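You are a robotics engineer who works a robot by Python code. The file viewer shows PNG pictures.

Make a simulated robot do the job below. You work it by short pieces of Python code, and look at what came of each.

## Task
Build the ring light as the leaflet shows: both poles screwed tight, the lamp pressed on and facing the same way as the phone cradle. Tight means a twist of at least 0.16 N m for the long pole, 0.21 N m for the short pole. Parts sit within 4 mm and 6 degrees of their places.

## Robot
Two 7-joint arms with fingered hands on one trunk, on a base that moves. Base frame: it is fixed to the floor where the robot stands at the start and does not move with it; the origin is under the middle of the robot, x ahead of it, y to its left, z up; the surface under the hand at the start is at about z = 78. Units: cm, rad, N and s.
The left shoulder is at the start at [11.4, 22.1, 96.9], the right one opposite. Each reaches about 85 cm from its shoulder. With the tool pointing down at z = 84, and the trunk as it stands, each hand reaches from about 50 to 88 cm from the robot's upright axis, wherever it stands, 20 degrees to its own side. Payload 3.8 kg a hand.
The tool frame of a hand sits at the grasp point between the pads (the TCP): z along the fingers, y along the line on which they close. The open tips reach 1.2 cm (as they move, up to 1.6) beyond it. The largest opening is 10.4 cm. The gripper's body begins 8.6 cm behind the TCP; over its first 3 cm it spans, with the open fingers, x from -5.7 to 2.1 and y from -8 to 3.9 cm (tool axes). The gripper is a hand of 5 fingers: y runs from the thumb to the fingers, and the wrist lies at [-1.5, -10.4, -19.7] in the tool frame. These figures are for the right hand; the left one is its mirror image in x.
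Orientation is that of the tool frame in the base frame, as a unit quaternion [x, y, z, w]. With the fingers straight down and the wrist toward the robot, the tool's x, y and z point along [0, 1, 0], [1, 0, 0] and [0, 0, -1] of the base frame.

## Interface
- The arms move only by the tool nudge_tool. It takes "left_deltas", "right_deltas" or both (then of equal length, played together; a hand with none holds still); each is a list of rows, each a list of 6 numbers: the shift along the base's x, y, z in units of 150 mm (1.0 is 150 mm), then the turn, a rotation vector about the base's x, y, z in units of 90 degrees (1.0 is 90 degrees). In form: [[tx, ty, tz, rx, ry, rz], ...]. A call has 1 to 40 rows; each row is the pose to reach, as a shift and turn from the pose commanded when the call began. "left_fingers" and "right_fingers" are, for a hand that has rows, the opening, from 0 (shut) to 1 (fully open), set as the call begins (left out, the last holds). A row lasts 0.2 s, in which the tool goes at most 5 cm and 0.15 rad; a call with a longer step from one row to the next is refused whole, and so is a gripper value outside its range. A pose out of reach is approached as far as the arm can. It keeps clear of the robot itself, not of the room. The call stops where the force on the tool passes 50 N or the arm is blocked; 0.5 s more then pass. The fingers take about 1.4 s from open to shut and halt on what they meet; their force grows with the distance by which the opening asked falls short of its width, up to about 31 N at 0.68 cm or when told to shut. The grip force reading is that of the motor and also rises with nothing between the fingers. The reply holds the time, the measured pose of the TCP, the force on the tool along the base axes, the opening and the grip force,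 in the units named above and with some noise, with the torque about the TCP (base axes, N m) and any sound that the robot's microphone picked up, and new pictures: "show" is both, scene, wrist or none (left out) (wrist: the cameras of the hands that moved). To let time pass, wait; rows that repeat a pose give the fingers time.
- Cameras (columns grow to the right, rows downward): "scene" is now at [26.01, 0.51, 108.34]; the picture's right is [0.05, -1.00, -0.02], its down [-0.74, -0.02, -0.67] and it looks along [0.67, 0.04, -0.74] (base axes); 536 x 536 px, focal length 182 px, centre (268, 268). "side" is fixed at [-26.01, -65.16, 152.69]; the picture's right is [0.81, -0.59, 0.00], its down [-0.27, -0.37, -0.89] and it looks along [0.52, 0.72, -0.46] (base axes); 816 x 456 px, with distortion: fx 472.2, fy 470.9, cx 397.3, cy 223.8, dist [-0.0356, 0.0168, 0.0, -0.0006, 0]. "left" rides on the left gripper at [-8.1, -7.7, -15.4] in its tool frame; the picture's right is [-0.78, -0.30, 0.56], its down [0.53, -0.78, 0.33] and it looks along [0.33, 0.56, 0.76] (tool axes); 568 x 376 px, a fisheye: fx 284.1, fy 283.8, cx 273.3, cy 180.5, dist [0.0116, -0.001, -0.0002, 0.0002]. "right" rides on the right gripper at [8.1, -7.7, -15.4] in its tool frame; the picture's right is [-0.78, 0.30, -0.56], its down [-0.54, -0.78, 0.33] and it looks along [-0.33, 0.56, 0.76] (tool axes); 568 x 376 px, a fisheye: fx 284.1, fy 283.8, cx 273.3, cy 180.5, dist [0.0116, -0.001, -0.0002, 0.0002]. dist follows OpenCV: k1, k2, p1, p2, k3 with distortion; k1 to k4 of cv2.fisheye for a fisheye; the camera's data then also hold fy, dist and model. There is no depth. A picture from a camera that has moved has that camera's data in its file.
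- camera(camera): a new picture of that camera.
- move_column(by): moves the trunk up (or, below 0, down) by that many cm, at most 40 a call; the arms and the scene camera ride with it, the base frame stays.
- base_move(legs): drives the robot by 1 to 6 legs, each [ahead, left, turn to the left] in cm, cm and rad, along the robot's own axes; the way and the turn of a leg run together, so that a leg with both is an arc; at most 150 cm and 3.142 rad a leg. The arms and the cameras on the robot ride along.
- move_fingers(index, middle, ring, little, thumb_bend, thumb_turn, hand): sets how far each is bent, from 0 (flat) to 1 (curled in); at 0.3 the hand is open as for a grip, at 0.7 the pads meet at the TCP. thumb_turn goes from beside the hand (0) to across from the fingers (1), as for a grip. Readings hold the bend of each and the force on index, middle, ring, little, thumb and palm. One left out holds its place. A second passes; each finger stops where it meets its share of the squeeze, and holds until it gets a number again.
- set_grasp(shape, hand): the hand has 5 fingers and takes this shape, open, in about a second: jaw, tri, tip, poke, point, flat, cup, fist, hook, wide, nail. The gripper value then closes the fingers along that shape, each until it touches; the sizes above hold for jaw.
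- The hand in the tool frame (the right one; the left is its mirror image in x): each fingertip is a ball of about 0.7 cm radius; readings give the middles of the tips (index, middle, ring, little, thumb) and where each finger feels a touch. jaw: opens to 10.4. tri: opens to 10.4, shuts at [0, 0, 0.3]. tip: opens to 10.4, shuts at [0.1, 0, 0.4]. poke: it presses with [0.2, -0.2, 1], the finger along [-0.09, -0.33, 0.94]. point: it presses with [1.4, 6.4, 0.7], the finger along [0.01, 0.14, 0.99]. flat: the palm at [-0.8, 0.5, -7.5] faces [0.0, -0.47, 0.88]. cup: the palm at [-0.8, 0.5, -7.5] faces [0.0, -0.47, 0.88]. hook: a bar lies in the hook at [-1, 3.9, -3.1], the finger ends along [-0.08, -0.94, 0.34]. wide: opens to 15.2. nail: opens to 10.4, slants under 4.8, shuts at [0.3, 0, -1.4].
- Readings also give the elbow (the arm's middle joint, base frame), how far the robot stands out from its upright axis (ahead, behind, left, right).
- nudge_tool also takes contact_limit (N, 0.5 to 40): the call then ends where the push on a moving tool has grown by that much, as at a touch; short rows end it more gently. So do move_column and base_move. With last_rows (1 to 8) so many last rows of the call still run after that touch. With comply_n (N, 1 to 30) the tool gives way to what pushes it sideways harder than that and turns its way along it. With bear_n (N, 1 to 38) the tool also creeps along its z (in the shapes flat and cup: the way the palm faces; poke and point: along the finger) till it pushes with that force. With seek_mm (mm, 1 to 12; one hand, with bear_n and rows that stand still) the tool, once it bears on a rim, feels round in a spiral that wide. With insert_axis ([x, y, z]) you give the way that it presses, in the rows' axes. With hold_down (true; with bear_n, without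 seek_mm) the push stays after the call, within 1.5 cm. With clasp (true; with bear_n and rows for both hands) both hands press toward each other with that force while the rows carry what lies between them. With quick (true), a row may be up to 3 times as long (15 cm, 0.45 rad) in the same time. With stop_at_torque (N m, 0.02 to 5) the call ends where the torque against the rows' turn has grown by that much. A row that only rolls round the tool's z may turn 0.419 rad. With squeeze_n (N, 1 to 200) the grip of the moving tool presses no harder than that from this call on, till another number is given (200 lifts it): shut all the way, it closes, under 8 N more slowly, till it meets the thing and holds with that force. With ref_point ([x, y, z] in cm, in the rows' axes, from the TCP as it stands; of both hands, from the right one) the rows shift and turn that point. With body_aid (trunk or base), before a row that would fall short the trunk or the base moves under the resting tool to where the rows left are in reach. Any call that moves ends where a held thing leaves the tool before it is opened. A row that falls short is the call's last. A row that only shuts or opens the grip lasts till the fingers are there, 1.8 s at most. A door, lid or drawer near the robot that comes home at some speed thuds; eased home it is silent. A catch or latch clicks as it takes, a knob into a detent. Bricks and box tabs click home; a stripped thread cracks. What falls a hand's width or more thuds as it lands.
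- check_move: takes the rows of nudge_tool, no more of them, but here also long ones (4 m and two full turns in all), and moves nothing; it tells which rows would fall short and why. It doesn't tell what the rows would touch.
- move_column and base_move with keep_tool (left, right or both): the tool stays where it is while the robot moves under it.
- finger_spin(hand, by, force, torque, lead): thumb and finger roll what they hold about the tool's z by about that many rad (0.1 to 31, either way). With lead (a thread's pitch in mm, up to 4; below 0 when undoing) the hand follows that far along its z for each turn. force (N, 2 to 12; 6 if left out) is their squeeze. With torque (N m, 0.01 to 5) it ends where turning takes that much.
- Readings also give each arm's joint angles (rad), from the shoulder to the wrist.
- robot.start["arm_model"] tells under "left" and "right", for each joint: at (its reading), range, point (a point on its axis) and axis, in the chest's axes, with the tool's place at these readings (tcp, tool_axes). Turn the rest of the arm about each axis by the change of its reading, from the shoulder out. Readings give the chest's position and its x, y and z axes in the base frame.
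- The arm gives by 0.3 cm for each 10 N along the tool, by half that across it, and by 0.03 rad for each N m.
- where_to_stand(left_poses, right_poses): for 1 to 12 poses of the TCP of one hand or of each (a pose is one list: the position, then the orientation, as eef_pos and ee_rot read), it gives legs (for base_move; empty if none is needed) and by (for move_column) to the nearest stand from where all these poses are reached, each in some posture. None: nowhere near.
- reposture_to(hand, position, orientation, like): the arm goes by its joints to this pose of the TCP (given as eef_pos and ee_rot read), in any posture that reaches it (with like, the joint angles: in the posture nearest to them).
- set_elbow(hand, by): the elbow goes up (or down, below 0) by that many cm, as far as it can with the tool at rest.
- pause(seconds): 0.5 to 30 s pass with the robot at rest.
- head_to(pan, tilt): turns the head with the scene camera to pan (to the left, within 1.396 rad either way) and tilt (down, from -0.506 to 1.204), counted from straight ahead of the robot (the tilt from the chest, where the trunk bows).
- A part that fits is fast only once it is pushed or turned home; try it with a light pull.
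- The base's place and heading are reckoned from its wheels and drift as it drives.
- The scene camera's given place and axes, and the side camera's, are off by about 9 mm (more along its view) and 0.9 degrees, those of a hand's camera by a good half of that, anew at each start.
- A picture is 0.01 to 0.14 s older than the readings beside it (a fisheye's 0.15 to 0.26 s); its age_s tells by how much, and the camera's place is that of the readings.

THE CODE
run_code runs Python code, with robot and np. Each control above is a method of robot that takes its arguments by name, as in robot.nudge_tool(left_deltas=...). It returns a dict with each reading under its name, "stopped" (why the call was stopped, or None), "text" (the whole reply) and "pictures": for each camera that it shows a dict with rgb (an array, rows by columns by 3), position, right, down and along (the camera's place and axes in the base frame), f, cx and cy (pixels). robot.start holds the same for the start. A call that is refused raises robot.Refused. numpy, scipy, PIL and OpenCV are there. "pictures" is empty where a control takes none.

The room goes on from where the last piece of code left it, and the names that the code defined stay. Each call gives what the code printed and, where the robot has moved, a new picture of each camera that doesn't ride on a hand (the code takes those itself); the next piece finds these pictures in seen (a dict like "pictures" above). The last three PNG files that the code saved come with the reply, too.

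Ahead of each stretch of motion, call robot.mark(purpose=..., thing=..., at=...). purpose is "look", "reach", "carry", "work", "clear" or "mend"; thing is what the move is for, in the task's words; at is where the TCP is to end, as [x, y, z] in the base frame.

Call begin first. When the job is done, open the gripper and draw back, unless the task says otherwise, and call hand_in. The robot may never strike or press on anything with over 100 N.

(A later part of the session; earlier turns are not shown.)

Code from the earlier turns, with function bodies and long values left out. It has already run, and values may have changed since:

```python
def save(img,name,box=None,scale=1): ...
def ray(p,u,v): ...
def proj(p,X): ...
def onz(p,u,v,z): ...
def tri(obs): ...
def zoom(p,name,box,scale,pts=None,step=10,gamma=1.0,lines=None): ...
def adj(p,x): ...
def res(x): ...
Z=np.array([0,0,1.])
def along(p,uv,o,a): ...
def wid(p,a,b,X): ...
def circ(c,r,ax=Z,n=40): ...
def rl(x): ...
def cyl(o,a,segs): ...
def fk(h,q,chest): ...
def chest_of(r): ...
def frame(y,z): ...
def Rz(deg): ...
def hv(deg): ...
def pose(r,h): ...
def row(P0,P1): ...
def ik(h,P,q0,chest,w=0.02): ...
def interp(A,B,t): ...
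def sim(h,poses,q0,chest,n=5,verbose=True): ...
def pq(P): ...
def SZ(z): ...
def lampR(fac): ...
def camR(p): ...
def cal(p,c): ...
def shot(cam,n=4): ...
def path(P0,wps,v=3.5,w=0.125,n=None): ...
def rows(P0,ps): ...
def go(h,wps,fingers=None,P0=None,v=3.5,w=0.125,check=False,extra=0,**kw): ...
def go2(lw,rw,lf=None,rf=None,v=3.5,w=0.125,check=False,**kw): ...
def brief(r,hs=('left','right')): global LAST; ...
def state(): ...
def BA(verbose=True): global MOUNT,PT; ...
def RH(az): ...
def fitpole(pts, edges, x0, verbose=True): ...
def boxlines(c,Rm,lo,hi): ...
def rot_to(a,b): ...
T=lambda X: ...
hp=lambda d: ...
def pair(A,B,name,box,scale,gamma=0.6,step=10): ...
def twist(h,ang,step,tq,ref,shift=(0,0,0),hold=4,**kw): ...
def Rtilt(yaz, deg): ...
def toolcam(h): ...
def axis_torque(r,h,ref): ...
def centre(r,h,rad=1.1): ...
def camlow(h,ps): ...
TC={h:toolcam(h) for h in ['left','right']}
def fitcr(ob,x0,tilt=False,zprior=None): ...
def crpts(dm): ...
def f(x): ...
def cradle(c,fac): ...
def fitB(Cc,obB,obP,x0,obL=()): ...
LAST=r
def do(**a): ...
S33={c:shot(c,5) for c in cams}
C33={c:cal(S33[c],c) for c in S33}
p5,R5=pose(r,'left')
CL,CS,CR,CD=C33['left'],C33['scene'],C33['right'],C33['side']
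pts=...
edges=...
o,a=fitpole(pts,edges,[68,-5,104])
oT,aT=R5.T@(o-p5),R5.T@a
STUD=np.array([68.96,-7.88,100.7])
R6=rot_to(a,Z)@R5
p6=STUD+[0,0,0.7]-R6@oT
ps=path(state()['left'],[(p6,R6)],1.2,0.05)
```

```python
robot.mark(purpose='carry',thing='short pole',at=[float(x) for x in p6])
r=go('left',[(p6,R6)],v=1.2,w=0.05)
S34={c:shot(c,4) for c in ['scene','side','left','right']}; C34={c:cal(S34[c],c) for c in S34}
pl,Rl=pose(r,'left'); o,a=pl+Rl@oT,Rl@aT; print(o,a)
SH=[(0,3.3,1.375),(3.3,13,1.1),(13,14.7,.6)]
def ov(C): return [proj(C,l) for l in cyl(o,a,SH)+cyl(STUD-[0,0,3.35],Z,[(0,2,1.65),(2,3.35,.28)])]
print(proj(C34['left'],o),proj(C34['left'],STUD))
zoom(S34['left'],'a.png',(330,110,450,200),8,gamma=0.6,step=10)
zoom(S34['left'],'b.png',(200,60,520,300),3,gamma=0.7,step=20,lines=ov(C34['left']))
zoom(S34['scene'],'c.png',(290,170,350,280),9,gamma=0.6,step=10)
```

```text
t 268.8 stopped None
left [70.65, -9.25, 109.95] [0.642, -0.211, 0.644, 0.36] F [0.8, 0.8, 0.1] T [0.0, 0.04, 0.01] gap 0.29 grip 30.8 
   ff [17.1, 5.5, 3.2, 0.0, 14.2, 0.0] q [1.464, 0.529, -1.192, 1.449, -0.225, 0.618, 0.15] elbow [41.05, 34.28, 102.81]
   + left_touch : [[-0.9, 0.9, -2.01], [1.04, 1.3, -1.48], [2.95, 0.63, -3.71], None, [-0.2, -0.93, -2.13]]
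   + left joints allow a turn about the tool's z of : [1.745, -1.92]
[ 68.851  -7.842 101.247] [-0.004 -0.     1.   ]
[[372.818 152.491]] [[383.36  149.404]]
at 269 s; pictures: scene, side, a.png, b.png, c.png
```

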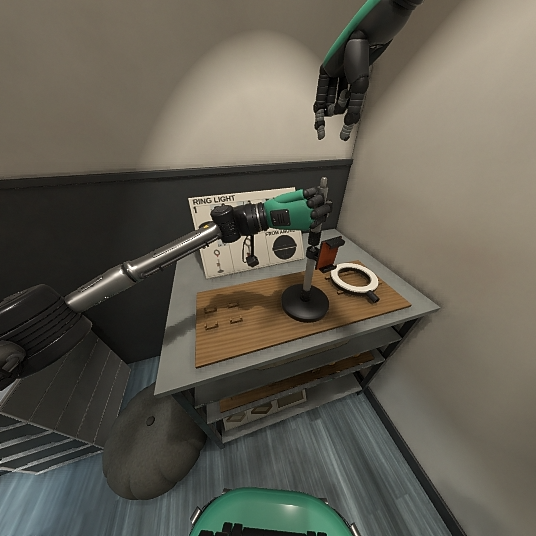

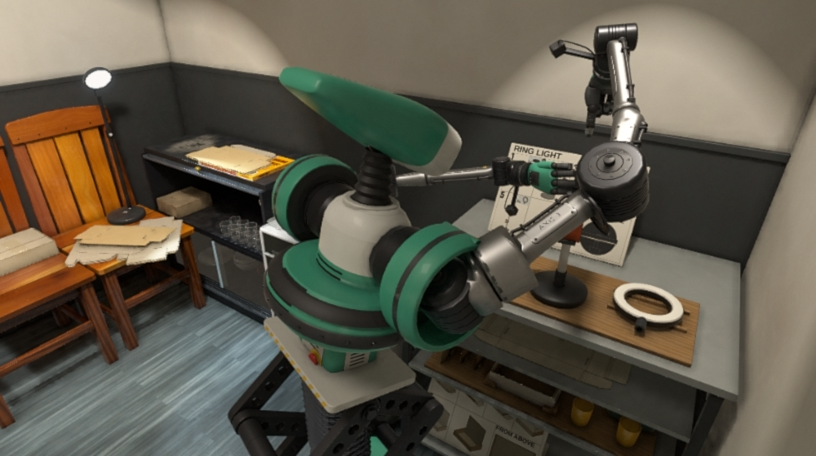

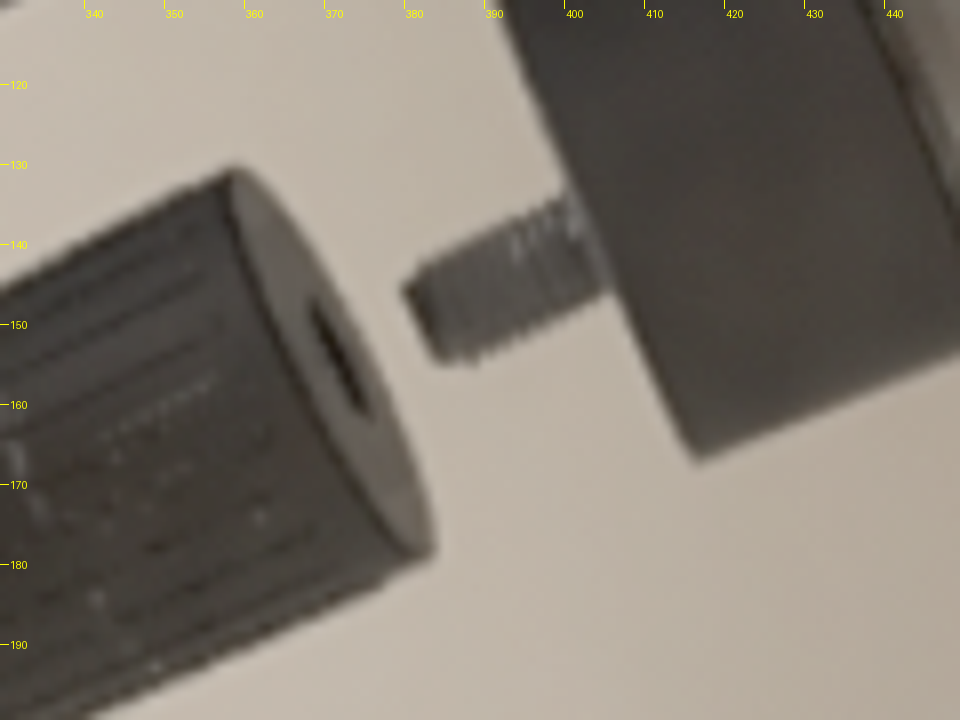

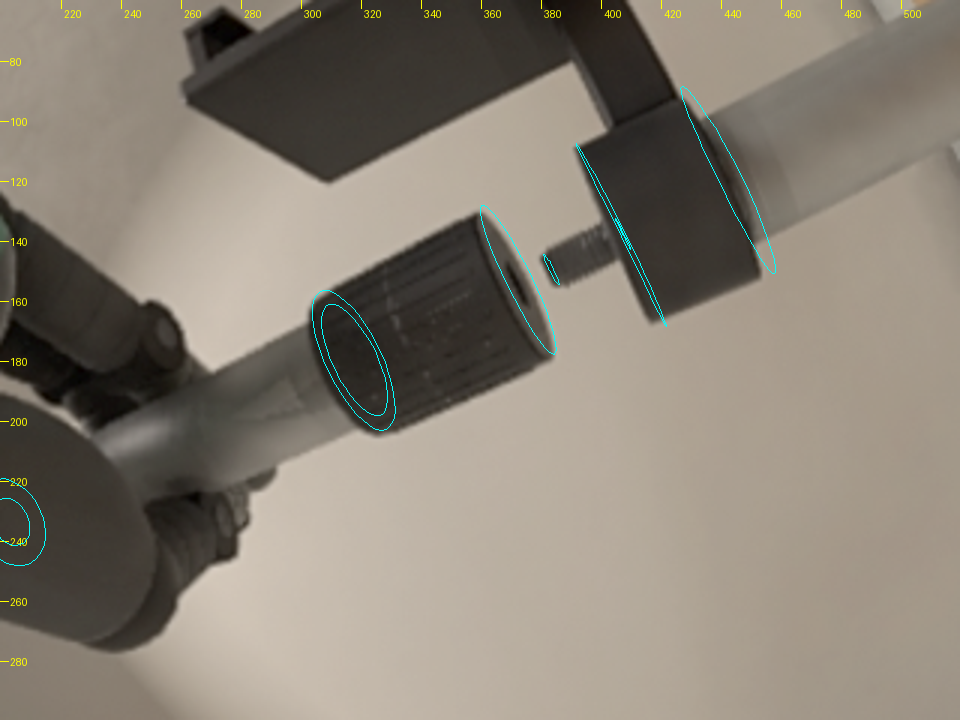

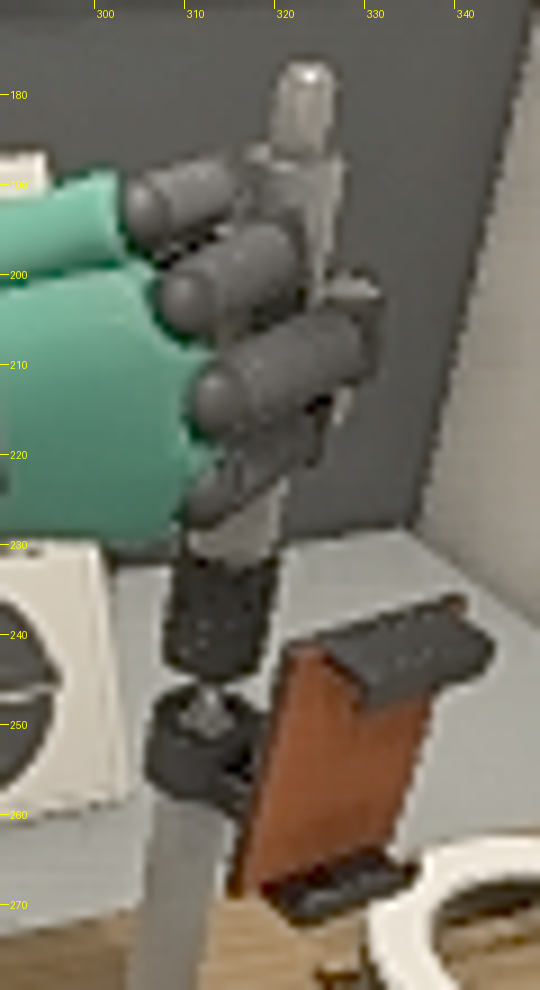

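```python
g=S34['scene']['rgb'].astype(float).mean(2)
np.set_printoptions(linewidth=220)
print('   ',np.arange(302,324))
for v in list(range(232,252))+[261,263,265,270,275]: print(v,g[v,302:324].round().astype(int))
print(C34['left']['position'])
for z in [103.5,102,101.3,100.7,99.4,96,94,92]: print(z,proj(C34['scene'],[STUD[0],STUD[1],z]))
np.set_printoptions(linewidth=160)
```

```text
[302 303 304 305 306 307 308 309 310 311 312 313 314 315 316 317 318 319 320 321 322 323]
232 [  8  14  17  18  18  21  30  10  13   8   1  18  13  37  42  41  36   9   5  76 122 116]
233 [ 21  72  87  90 107 126 149  29  13  15  14  11  11  19  21   6  13  11  21 121 117 114]
234 [ 71 120 116 113 110 115 115  15  13  16  14  12  12  12   6  12  20  13  15 116 114 113]
235 [ 70 111 113 112 110 118 120  18  12  15  16  14  16  14  12  14  16   5  27 137 113 111]
236 [100 111 114 112 113 122  78  11  10  15  15  11  15  16  13  14  16   5  53 131 112 111]
237 [ 95 113 115 114 115 129  48  11   8  15  18  16  16  16  16   6  16   9  57 127 116 115]
238 [ 99 111 116 116 117 133  56  14  20  16  19  17  16  16  17  18  14  19 130 123 115 115]
239 [109 118 120 121 124 140  15   9  19  14  34  23  15  24  18  17  11  12 124 123 120 125]
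240 [120 114 120 119 121 146  27  17  20  17  18  16  17  16  14  14   9  22 146 130 138 106]
241 [133 117 121 122 123 129  17  18  19  19  36  17  17  16  15  16  10  59 149  81  30  31]
242 [145 116 123 121 122 127  18  15  39  20  14  18  18  18  16  15   5  59 156  25  45  54]
243 [155 115 121 120 121 139  29   5  15  19  20  18  18  16  13  11  17 140 138  20  19  46]
244 [160 115 121 123 122 127 129  55  22  13  15  18  17  14   8   4  28 152  63  15  23  45]
245 [171 113 121 123 120 126 137 154 158  76  13  10   6  13  38  82 145 143  58  19  43  45]
246 [176 114 122 123 125 137 106  62  23  11  45  52  35 112 114 135 125 135  21  17  45  46]
247 [172 121 121 125 137  84  12   8   6  13  48 126  32  11  23 110 134 126  19  23  51  45]
248 [168 132 120 128 126  14   7  11   3  48  44  78  46   1   7  16  90 125  24  28  51  46]
249 [167 139 119 132 137  16  13  18  58  39  58  56  46  29   6  11  12  24  19  45  55  50]
250 [159 145 121 136  72  17  13  12  41  45  62  44  55  51  13  15  15  32  20  49  51  49]
251 [154 150 121 142  68  21  24  11  12   9  30  57  31  14  18  16  17  23  25  56  49  48]
261 [113 113 116 120 119  74  76  78  69  69  63  66  76  98  26  17  48  54  47  46  46  42]
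263 [120 120 125 127  92  69  75  72  67  68  69  73  81 109  14  19  53  45  43  41  36  36]
265 [125 123 126 135  77  69  69  71  70  68  73  72  93  43   9  40  50  45  45  43  40  36]
270 [134 136 144  88  65  70  71  74  73  75  75  83 100 106 110 105 108  86  13  19   7  21]
275 [ 52  54  63  73  69  69  66  68  69  66  75 102  89  87  87  88  87  86  88  94  95 107]
[65.576  6.128 98.993]
103.5 [[314.629 234.244]]
102 [[313.744 239.776]]
101.3 [[313.344 242.282]]
100.7 [[313.006 244.393]]
99.4 [[312.293 248.853]]
96 [[310.536 259.835]]
94 [[309.571 265.87 ]]
92 [[308.652 271.618]]
at 269 s; pictures: none, as the robot has not moved
```

```python
robot.mark(purpose='carry',thing='short pole',at=[70.75,-9.3,108.5])
ds=[(0.07,-0.05,-0.2)]+[(0.07,-0.05,-z) for z in np.arange(0.4,2.01,0.2)]
r=do(left_deltas=[[d[0]/15,d[1]/15,d[2]/15,0,0,0] for d in ds],contact_limit=3)
S35={c:shot(c,4) for c in ['scene','left']}; C35={c:cal(S35[c],c) for c in S35}
pl,Rl=pose(r,'left'); o,a=pl+Rl@oT,Rl@aT; print(o,a)
zoom(S35['left'],'a.png',(330,110,450,200),8,gamma=0.6,step=10)
zoom(S35['scene'],'c.png',(290,170,350,280),9,gamma=0.6,step=10)
```

```text
t 271.3 stopped stopped in row 10 (left hand): the force on the tool changed by as much as was asked; the commanded pose now lies on the row's line, as far along as the tool got
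left [70.74, -9.35, 108.63] [0.641, -0.209, 0.644, 0.361] F [-0.9, 0.7, 1.2] T [-0.06, -0.06, 0.01] gap 0.29 grip 31.3 
   ff [17.4, 5.6, 6.4, 0.0, 14.2, 0.0] q [1.428, 0.524, -1.183, 1.443, -0.225, 0.627, 0.117] elbow [41.25, 34.59, 101.96]
   + left_touch : [[-0.95, 0.98, -1.98], [1.0, 1.34, -1.51], [2.94, 0.9, -3.47], None, [-0.22, -0.91, -2.07]]
   + left joints allow a turn about the tool's z of : [1.745, -1.92]
   + stopped in row 10 (left hand) : the force on the tool changed by as much as was asked; the commanded pose now lies on the row's line, as far along as the tool got
[68.935 -7.983 99.921] [-0.003  0.004  1.   ]
at 271 s; pictures: scene, side, a.png, c.png
```

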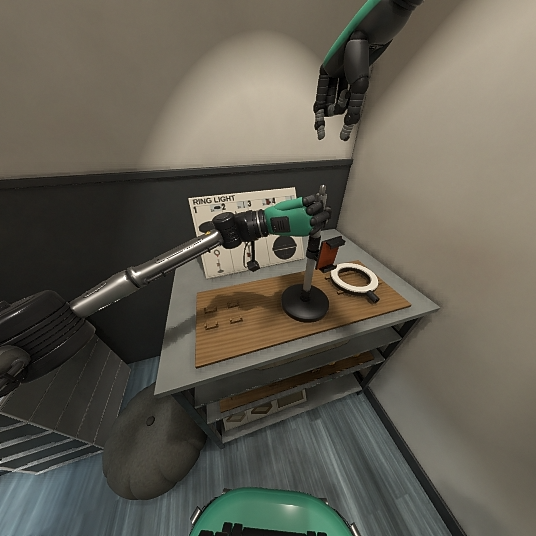

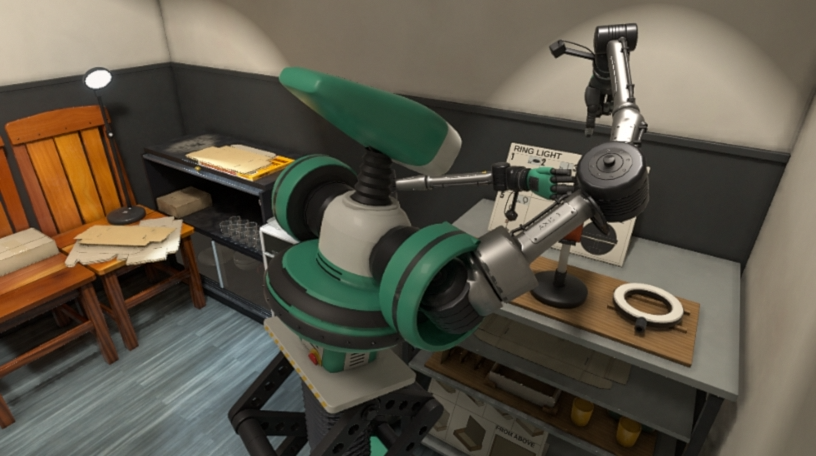

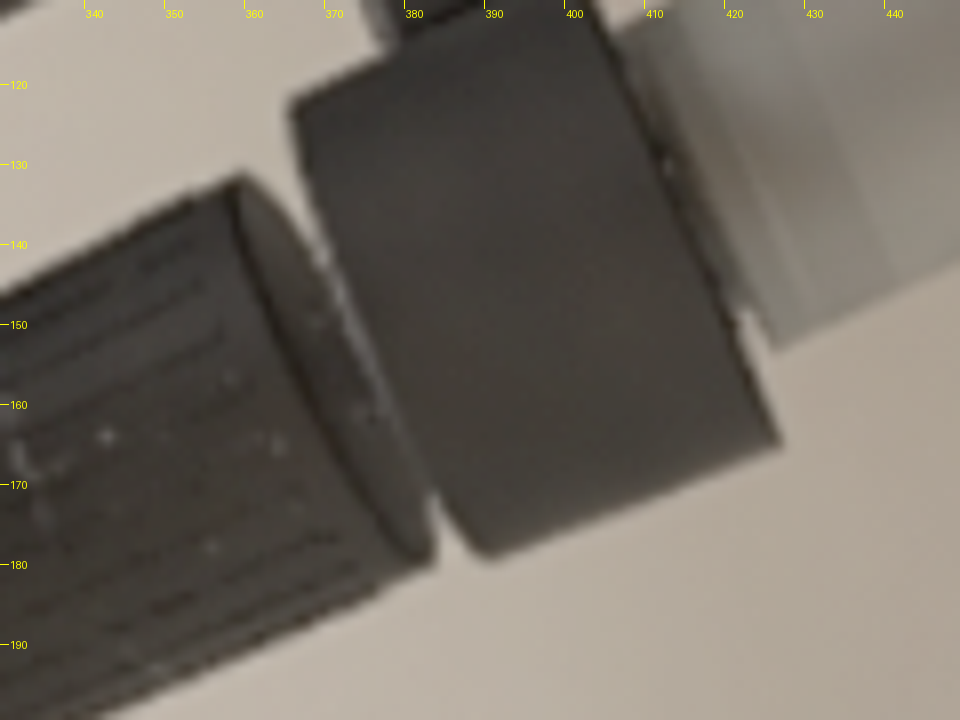

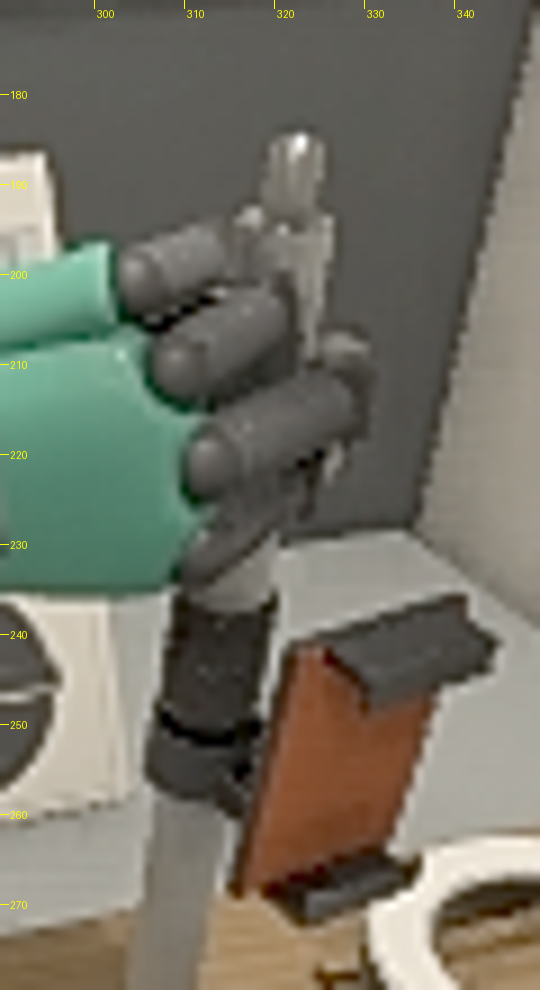

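```python
print(LAST['right_fingertips'])
pl,Rl=state()['left']
AX=np.array([68.94,-7.90,0])
def tightpose(al,z=108.8,back=0.0):
    Rm=Rz(al+47.24)@R6
    # point of the pole axis level with the TCP, in the tool frame
    ref=oT+aT*(-(oT@aT))
    p=AX+[0,0,z]-Rm@ref-back*hv(al)
    return p,Rm
REFS=oT+aT*(-(oT@aT)); print(REFS)
q=sim('left',[(pl-3.5*hv(-47),Rl),tightpose(-35,back=5.5),tightpose(-35),tightpose(-55),tightpose(-75),tightpose(-75,back=6)],LAST['left_joint angles'],chest_of(LAST))
```

```text
[[-0.01, 2.91, 0.38], [-0.81, -0.43, -4.72], [-2.52, -0.71, -5.48], [-3.6, -0.78, -6.16], [-0.02, -2.88, 0.25]]
[ 0.113  0.428 -2.266]
   [ 68.4  -6.8 108.6] q [ 1.34  0.62 -1.09  1.59 -0.32  0.61  0.2 ] err 0.00 worst 0.00 elbow [ 39.  37. 100.] wrist [ 63.  15. 106.]
   [ 66.5  -5.7 108.8] q [ 1.28  0.74 -1.1   1.87 -0.43  0.24  0.28] err 0.00 worst 0.00 elbow [ 37.  40. 100.] wrist [ 57.  14. 107.]
   [ 71.   -8.9 108.8] q [ 1.33  0.56 -1.1   1.64 -0.51  0.31  0.31] err 0.00 worst 0.00 elbow [ 40.  35. 100.] wrist [ 61.  11. 107.]
   [ 70.6  -9.5 108.8] q [ 1.37  0.42 -1.03  1.29 -0.42  0.87  0.25] err 0.00 worst 0.00 elbow [ 42.  32. 100.] wrist [ 68.  13. 107.]
   [ 69.9 -10.  108.8] q [ 1.57  0.17 -1.17  0.71 -0.23  1.46  0.16] err 0.00 worst 0.00 elbow [ 45.  24. 105.] wrist [ 75.  12. 107.]
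   [ 68.4  -4.2 108.8] q [ 1.53  0.39 -1.19  0.95 -0.17  1.44  0.18] err 0.00 worst 0.00 elbow [ 43.  31. 104.] wrist [ 73.  17. 107.]
at 271 s; pictures: none, as the robot has not moved
```

```python
s=state(); pl,Rl=s['left']; pr,Rr=s['right']
b=-hv(-47.2)
W=tightpose(-38,back=5.5)
ps=[(pl+b*d,Rl) for d in (0.15,0.35,0.65,1.2,2.1,3.1)]
ps+=[interp((pl+b*3.1,Rl),W,t) for t in (0.3,0.6,0.85,1.0)]
n=len(ps)
RT=frame(hv(30),-Z)
tr=[0,0.02,0.08,0.18,0.32,0.5,0.68,0.84,0.95,1]
psr=[interp((pr,Rr),(np.array([68.94,-7.9,117.0]),RT),t) for t in tr]
robot.mark(purpose='clear',thing='short pole',at=[float(x) for x in W[0]])
r=do(left_deltas=rows(s['left'],ps),right_deltas=rows(s['right'],psr),left_fingers=0.5)
print(r['left_touch'],r['left_fingertips'])
S36={c:shot(c,4) for c in ['scene','left','right']}; C36={c:cal(S36[c],c) for c in S36}
o=np.array([68.94,-7.9,99.92]); a=Z
zoom(S36['left'],'a.png',(200,60,520,300),3,gamma=0.7,step=20,lines=ov(C36['left']))
zoom(S36['scene'],'b.png',(280,150,360,280),7,gamma=0.6,step=10,lines=ov(C36['scene']))
zoom(S36['right'],'c.png',(140,160,380,340),4,gamma=0.7,step=20,lines=ov(C36['right']))
```

```text
t 273.7 stopped None
left [66.73, -5.6, 108.91] [0.659, -0.158, 0.669, 0.304] F [-0.1, -0.4, -0.5] T [0.0, -0.02, -0.01] gap 5.2 grip 0.1 
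   ff [0.0, 0.0, 0.0, 0.1, 0.0, 0.0] q [1.361, 0.756, -1.166, 1.824, -0.237, 0.316, 0.143] elbow [37.57, 40.24, 101.61]
right [68.9, -7.94, 117.03] [0.501, 0.865, -0.002, 0.001] F [-0.2, 0.3, -0.4] T [-0.01, 0.01, -0.01] gap 4.21 grip 0.0 
   ff [0.0, 0.0, 0.0, 0.0, 0.0, 0.0] q [2.281, 0.548, -1.524, 1.306, 1.733, -1.365, 0.3] elbow [38.64, -34.88, 122.81]
   + left joints allow a turn about the tool's z of : [1.571, -1.745]
   + right joints allow a turn about the tool's z of : [1.745, -1.047]
Traceback (most recent call last):
  File "code77", line 13, in <module>
    print(r['left_touch'],r['left_fingertips'])
          ~^^^^^^^^^^^^^^
KeyError: 'left_touch'
at 274 s; pictures: scene, side
```

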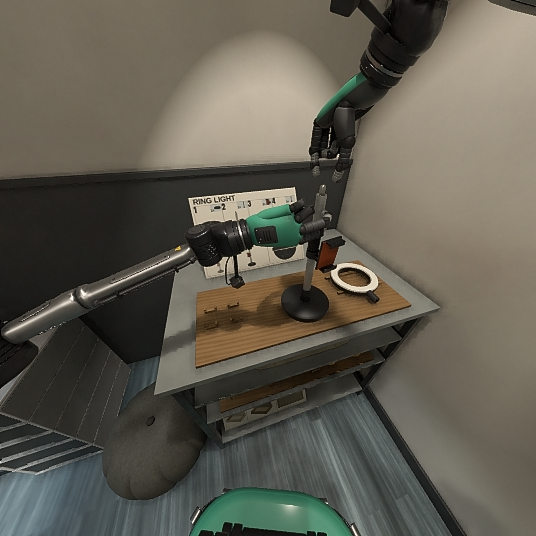

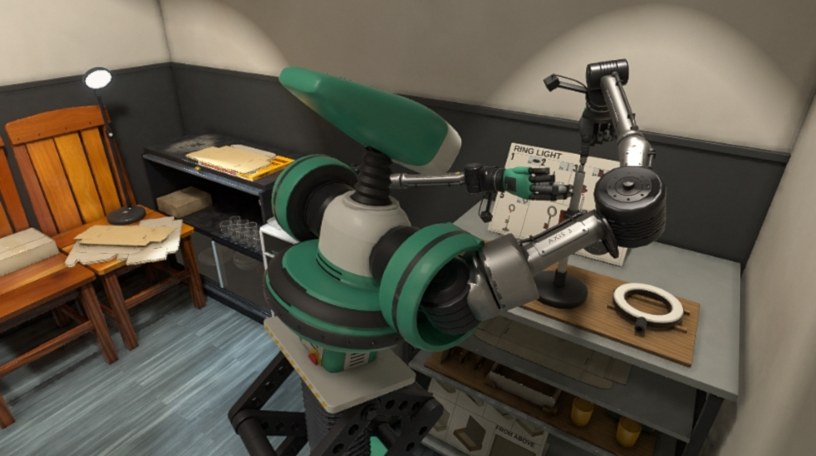

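```python
S36={c:shot(c,4) for c in ['scene','left','right']}; C36={c:cal(S36[c],c) for c in S36}
o=np.array([68.94,-7.9,99.92]); a=Z
zoom(S36['left'],'a.png',(200,60,520,300),3,gamma=0.7,step=20,lines=ov(C36['left']))
zoom(S36['scene'],'b.png',(280,150,360,280),7,gamma=0.6,step=10,lines=ov(C36['scene']))
zoom(S36['right'],'c.png',(140,160,380,340),4,gamma=0.7,step=20,lines=ov(C36['right']))
```

```text
at 274 s; pictures: a.png, b.png, c.png
```

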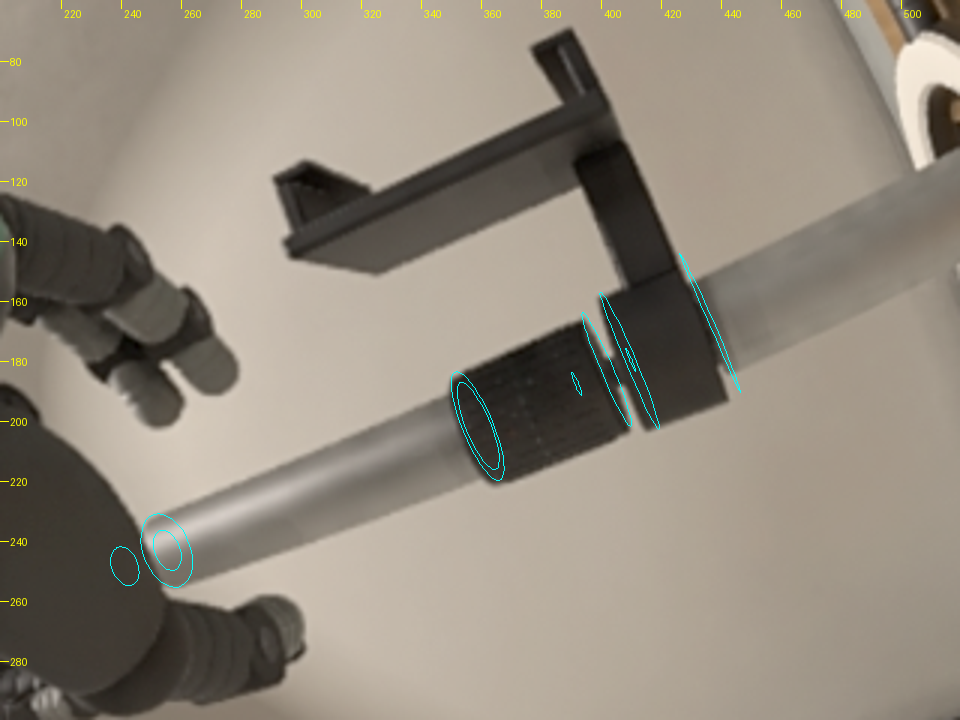

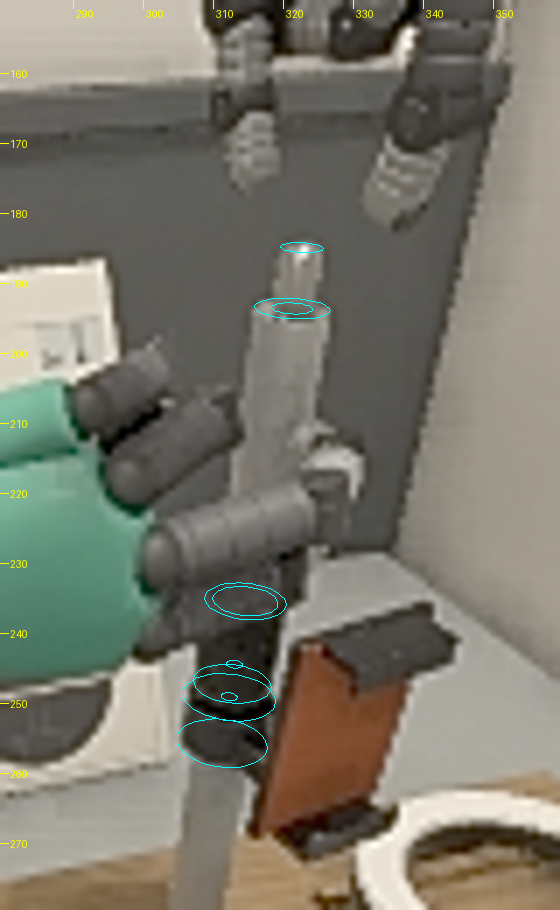

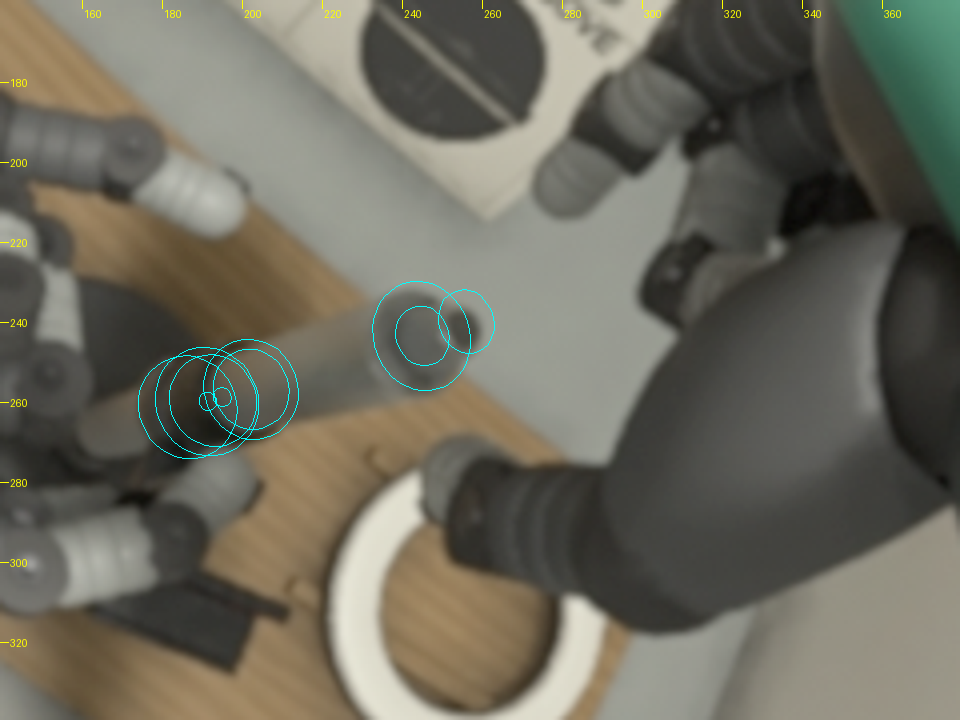

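```python
print(tri([(C36['right'],254.5,241.5),(C36['scene'],322.4,185.3)]), onz(C36['right'],254.5,241.5,114.55), onz(C36['right'],243.5,244,112.9))
tip=np.array([68.88,-7.92,114.25])
robot.mark(purpose='reach',thing='short pole',at=[float(x) for x in tip])
r=go('right',[(tip,RT)],fingers=0.22,v=1.2)
print(r['right_fingertips'])
S37={c:shot(c,3) for c in ['scene','right']}; C37={c:cal(S37[c],c) for c in S37}
zoom(S37['scene'],'b.png',(290,160,360,230),10,gamma=0.6,step=10)
zoom(S37['right'],'c.png',(200,170,340,300),6,gamma=0.7,step=20,lines=ov(C37['right']))
```

```text
(array([ 68.771,  -7.878, 114.579]), [0.05, 0.05]) [ 68.781  -7.93  114.55 ] [ 68.794  -7.855 112.9  ]
t 275.1 stopped None
right [69.03, -7.88, 114.18] [0.501, 0.866, 0.001, -0.001] F [0.5, 0.4, -0.1] T [0.0, -0.03, -0.02] gap 2.18 grip 0.1 
   ff [0.1, 0.0, 0.1, 0.0, 0.1, 0.1] q [2.258, 0.588, -1.559, 1.388, 1.723, -1.3, 0.337] elbow [38.67, -35.92, 122.01]
   + right joints allow a turn about the tool's z of : [1.92, -1.222]
[[-0.06, 1.78, 0.44], [-0.81, -0.43, -4.72], [-2.52, -0.71, -5.48], [-3.58, -0.8, -6.22], [-0.1, -1.85, 0.3]]
at 275 s; pictures: scene, side, b.png, c.png
```

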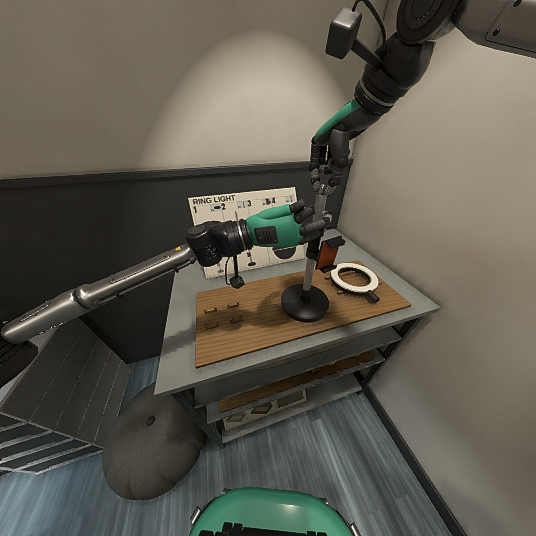

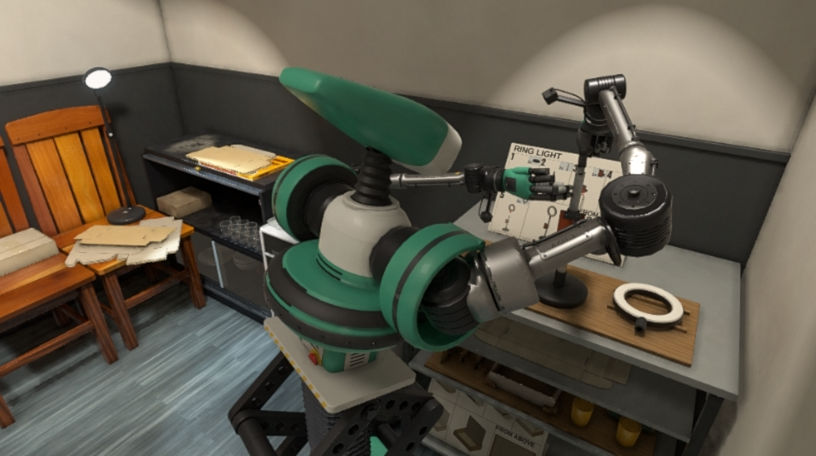

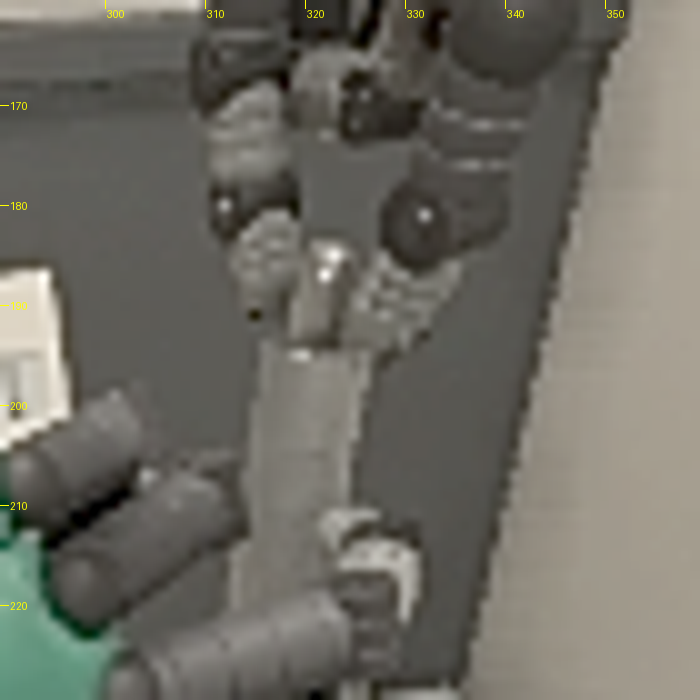

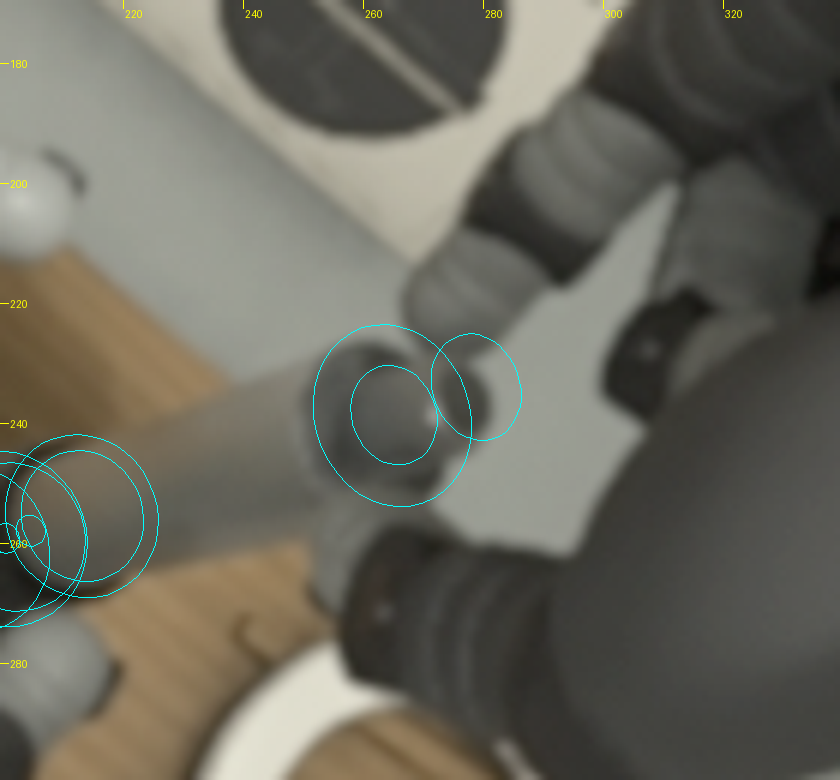

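```python
T=TC['right']; ft=np.array(r['right_fingertips'])
print(proj(T,ft[0]),proj(T,ft[4]))
for uv,z in [((262,239.5),1.3),((275,236),-0.35)]: print(onz(T,*uv,z))
zoom(S37['right'],'c.png',(235,200,305,280),12,gamma=0.6,step=10,lines=[proj(T,circ(ft[0],0.7,ft[0]-T['position'])if False else circ(ft[0],0.7,(ft[0]-T['position'])/np.linalg.norm(ft[0]-T['position']))),proj(T,circ(ft[4],0.7,(ft[4]-T['position'])/np.linalg.norm(ft[4]-T['position'])))]+[proj(T,l) for l in cyl(np.array([0,0,0.]),Z,[(-0.35,1.3,0.6),(1.3,5,1.1)])])
```

```text
[[277.803 214.588]] [[263.69  260.944]]
[ 0.043 -0.119  1.3  ]
[ 0.04  -0.184 -0.35 ]
at 275 s; pictures: c.png
```

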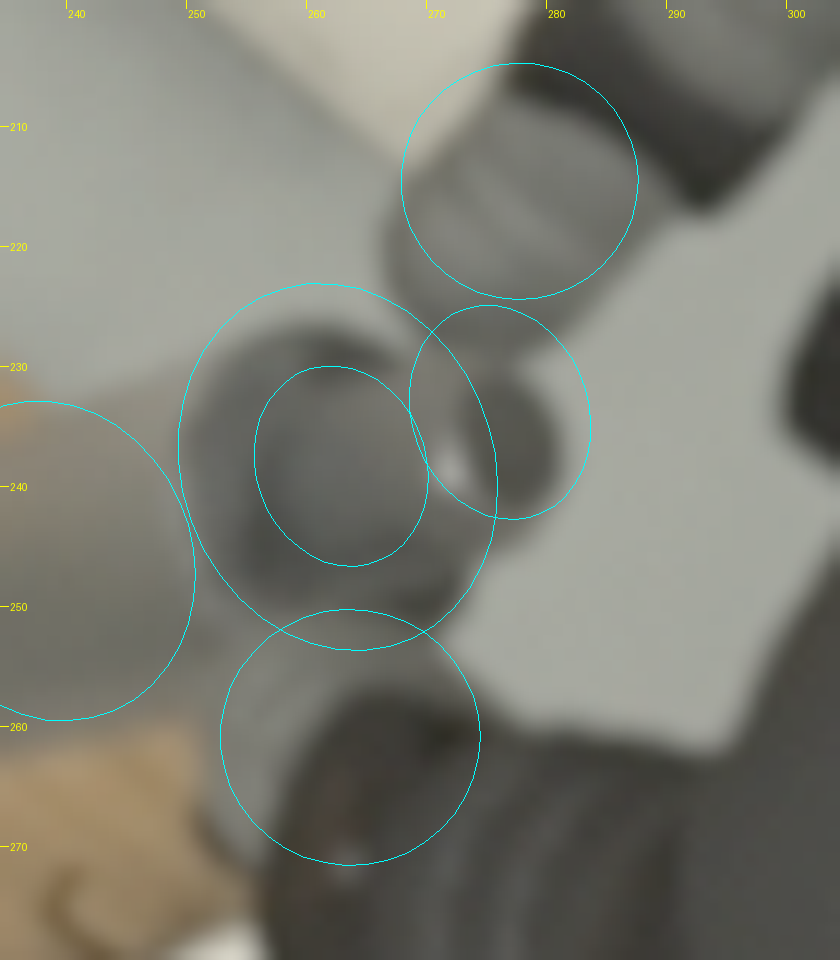

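```python
robot.mark(purpose='work',thing='short pole',at=[68.9,-7.92,113.7])
r=robot.finger_spin(hand='right',by=25,lead=1.25,torque=0.08,force=8)
brief(r,('right',)); print(r['right_fingertips'])
S38={c:shot(c,4) for c in ['scene','left','right']}; C38={c:cal(S38[c],c) for c in S38}
pair(S36['left'],S38['left'],'a.png',(360,130,450,220),7)
zoom(S38['scene'],'b.png',(280,160,360,280),7,gamma=0.6,step=10)
```

```text
t 337.2 stopped None
right [68.99, -7.88, 114.08] [0.966, 0.258, 0.003, -0.005] F [-0.8, -0.6, -0.1] T [-0.02, -0.06, -0.01] gap 1.5 grip 0.1 
   ff [0.1, 0.1, 0.1, 0.0, 0.1, 0.0] q [2.278, 0.14, -1.639, 1.023, 1.353, -2.012, 1.744] elbow [41.29, -23.39, 124.16]
   + left_mean force : [-0.01, 0.04, -0.02]
   + right_mean force : [-0.06, 0.12, -0.3]
   + fingers rolled : 9.547
   + strokes : 10
[[0.06, 1.42, 0.41], [-0.85, -0.59, -4.85], [-2.52, -0.65, -5.61], [-3.67, -0.76, -6.25], [0.04, -1.54, 0.31]]
at 337 s; pictures: scene, side, a.png, b.png
```

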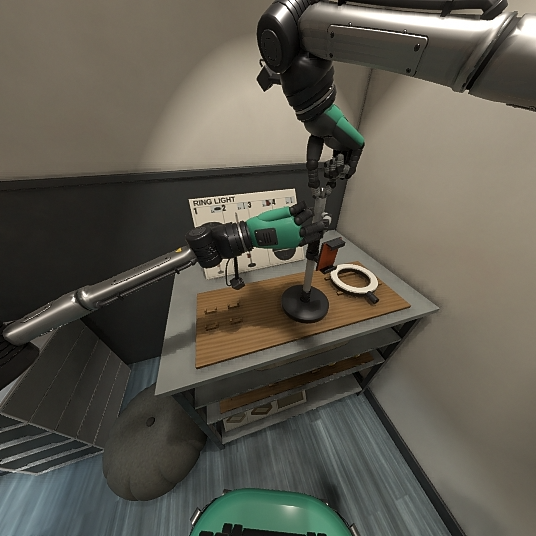

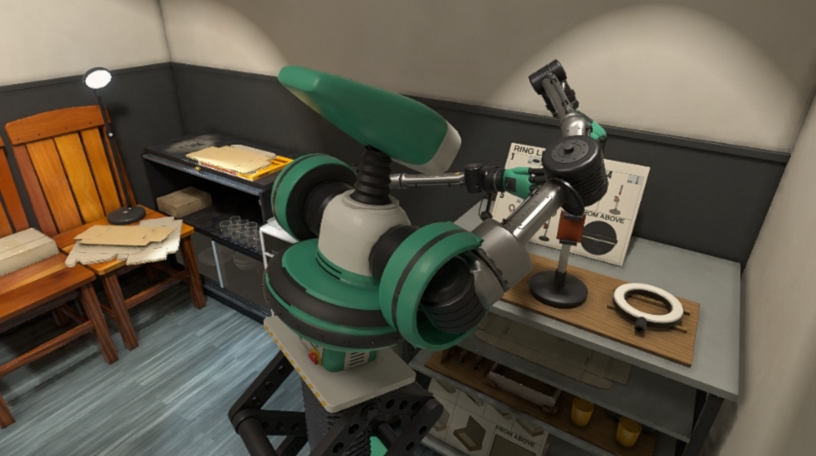

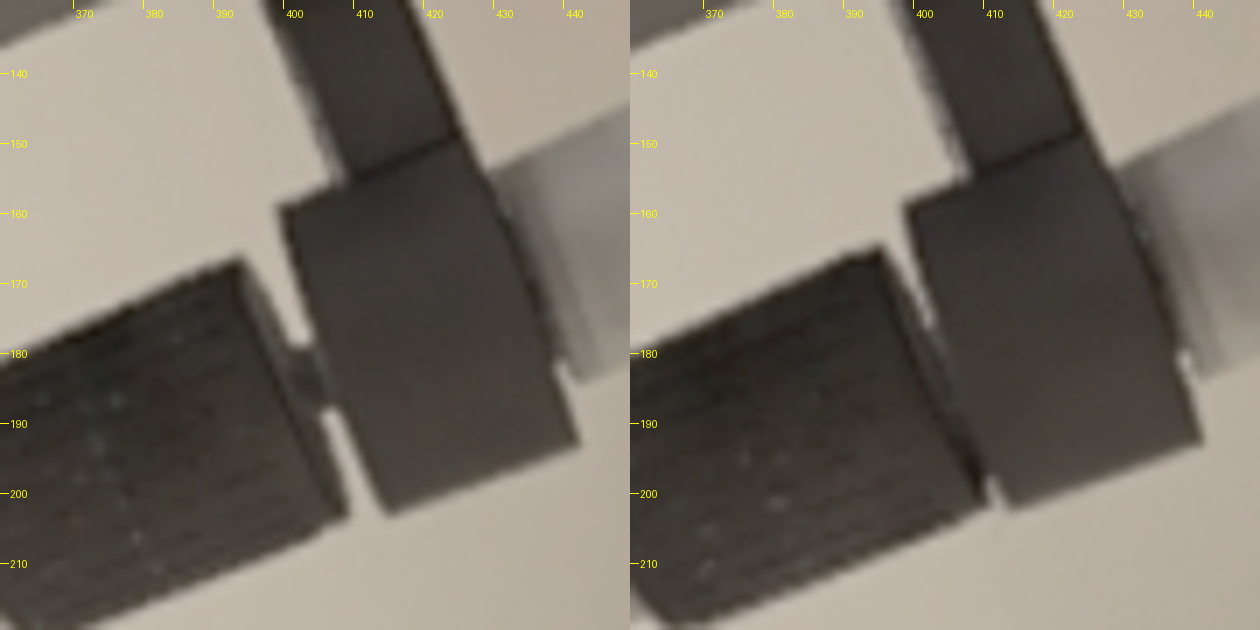

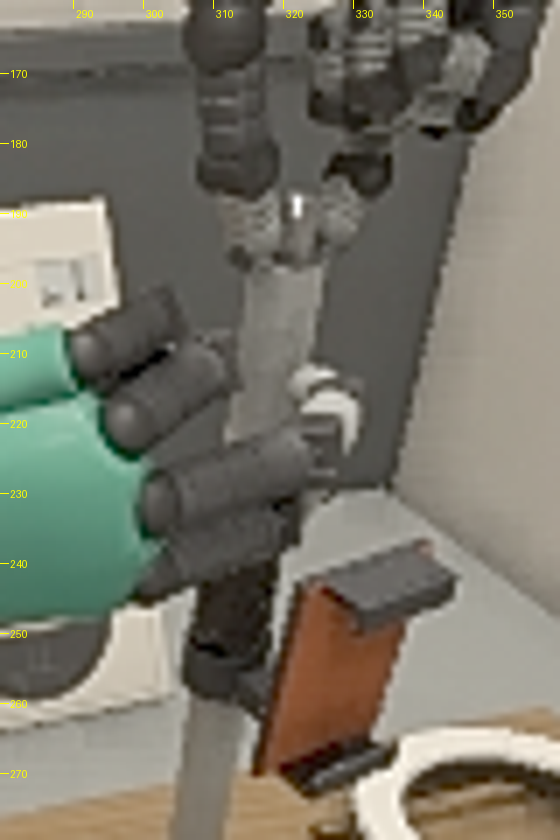

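```python
print(r['text'])
```

```text
time_s: 337.2
left_eef_pos: [66.78, -5.59, 108.84]
left_ee_rot: [0.659, -0.158, 0.669, 0.304]
left_wrist_force: [-0.9, 0.0, 1.0]
left_mean force: [-0.01, 0.04, -0.02]
left_torque: [-0.01, -0.02, 0.01]
left_finger_gap: 5.2
left_grip_force: 0.1
left_shape: tri
left_bend: [0.5, 0.5, 0.95, 0.96, 0.5, 1.0]
left_finger forces: [0.1, 0.0, 0.0, 0.0, 0.0, 0.0]
left_fingertips: [[-1.0, 3.27, 0.42], [0.87, 3.28, 0.41], [2.47, -0.71, -5.57], [3.64, -0.83, -6.18], [-0.11, -3.38, 0.33]]
left_joint angles: [1.351, 0.754, -1.164, 1.82, -0.237, 0.321, 0.136]
left_elbow: [37.62, 40.16, 101.66]
right_eef_pos: [68.99, -7.88, 114.08]
right_ee_rot: [0.966, 0.258, 0.003, -0.005]
right_wrist_force: [-0.8, -0.6, -0.1]
right_mean force: [-0.06, 0.12, -0.3]
right_torque: [-0.02, -0.06, -0.01]
right_finger_gap: 1.5
right_grip_force: 0.1
right_shape: tip
right_bend: [0.64, 0.94, 0.95, 0.97, 0.64, 1.0]
right_finger forces: [0.1, 0.1, 0.1, 0.0, 0.1, 0.0]
right_fingertips: [[0.06, 1.42, 0.41], [-0.85, -0.59, -4.85], [-2.52, -0.65, -5.61], [-3.67, -0.76, -6.25], [0.04, -1.54, 0.31]]
right_joint angles: [2.278, 0.14, -1.639, 1.023, 1.353, -2.012, 1.744]
right_elbow: [41.29, -23.39, 124.16]
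trunk travel left (down, up): [-18.1, 27.6]
robot x, y, heading: [9.21, -0.43, -0.001]
stands out: [63.8, 35.9, 47.6, 30.2]
chest position: [11.77, 0.02, 110.76]
chest axes: [[0.9808, 0.0001, -0.1951], [-0.0001, 1.0, 0.0], [0.1951, 0.0001, 0.9808]]
head pan, tilt: [0.049, 0.456]
fingers rolled: 9.547
strokes: 10
at 337 s; pictures: none, as the robot has not moved
```

```python
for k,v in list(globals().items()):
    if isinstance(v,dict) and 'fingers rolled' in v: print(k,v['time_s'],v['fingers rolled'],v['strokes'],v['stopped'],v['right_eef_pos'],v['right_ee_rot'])
print([k for k in r.keys()])
print(robot.finger_spin.__doc__)
Cl=C38['left']
def zat(C,uv,xy=(68.9,-7.9)):
    c0,d=ray(C,*uv); t=np.linalg.lstsq(np.stack([d,-Z],1),np.array([xy[0],xy[1],0])-c0,rcond=None)[0]; return t[1]
for nm,u1,u2,C in [('before knurl',(394,166),(409.5,203.3),C36['left']),('before collar',(399,158.7),(414.6,203.5),C36['left']),('now knurl',(395.8,164.5),(411,202),Cl),('now collar',(398.6,158.4),(413.8,202.6),Cl)]:
    print(nm,zat(C,(np.array(u1)+u2)/2))
```

```text
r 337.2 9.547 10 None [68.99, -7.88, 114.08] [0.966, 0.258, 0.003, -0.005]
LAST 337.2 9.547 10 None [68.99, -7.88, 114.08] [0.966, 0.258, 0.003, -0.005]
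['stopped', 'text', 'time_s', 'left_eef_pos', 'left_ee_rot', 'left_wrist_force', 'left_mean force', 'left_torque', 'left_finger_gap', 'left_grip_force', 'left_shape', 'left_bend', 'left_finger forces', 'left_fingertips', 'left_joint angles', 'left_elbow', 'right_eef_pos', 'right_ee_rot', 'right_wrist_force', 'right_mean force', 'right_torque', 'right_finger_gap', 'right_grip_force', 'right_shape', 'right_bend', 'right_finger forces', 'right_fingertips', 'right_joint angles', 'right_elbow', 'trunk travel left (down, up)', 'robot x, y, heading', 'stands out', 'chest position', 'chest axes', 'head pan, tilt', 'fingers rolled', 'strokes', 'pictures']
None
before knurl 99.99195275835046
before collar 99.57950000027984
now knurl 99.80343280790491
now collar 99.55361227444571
at 337 s; pictures: none, as the robot has not moved
```

```python
robot.mark(purpose='work',thing='short pole',at=[68.95,-7.9,113.75])
r=robot.finger_spin(hand='right',by=20,lead=1.25,torque=0.08,force=8)
brief(r,('right',)); print(r['right_fingertips'])
S39={c:shot(c,4) for c in ['scene','left','right']}; C39={c:cal(S39[c],c) for c in S39}
pair(S38['left'],S39['left'],'a.png',(360,130,450,220),7)
zoom(S39['scene'],'b.png',(280,160,360,280),7,gamma=0.6,step=10)
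```

```text
t 400.6 stopped None
right [68.79, -8.03, 113.75] [0.967, 0.255, 0.003, -0.006] F [0.3, -0.1, 0.1] T [0.01, 0.02, 0.01] gap 1.43 grip 0.0 
   ff [0.0, 0.0, 0.0, 0.0, 0.0, 0.0] q [2.295, 0.15, -1.658, 1.045, 1.381, -2.009, 1.759] elbow [41.34, -23.45, 124.56]
   + left_mean force : [0.01, -0.09, 0.03]
   + right_mean force : [-0.85, -0.45, -0.09]
   + fingers rolled : 15.568
   + strokes : 17
[[0.01, 1.52, 0.4], [-0.91, -0.35, -4.62], [-2.52, -0.65, -5.61], [-3.6, -0.81, -6.19], [0.04, -1.54, 0.31]]
at 401 s; pictures: scene, side, a.png, b.png
```

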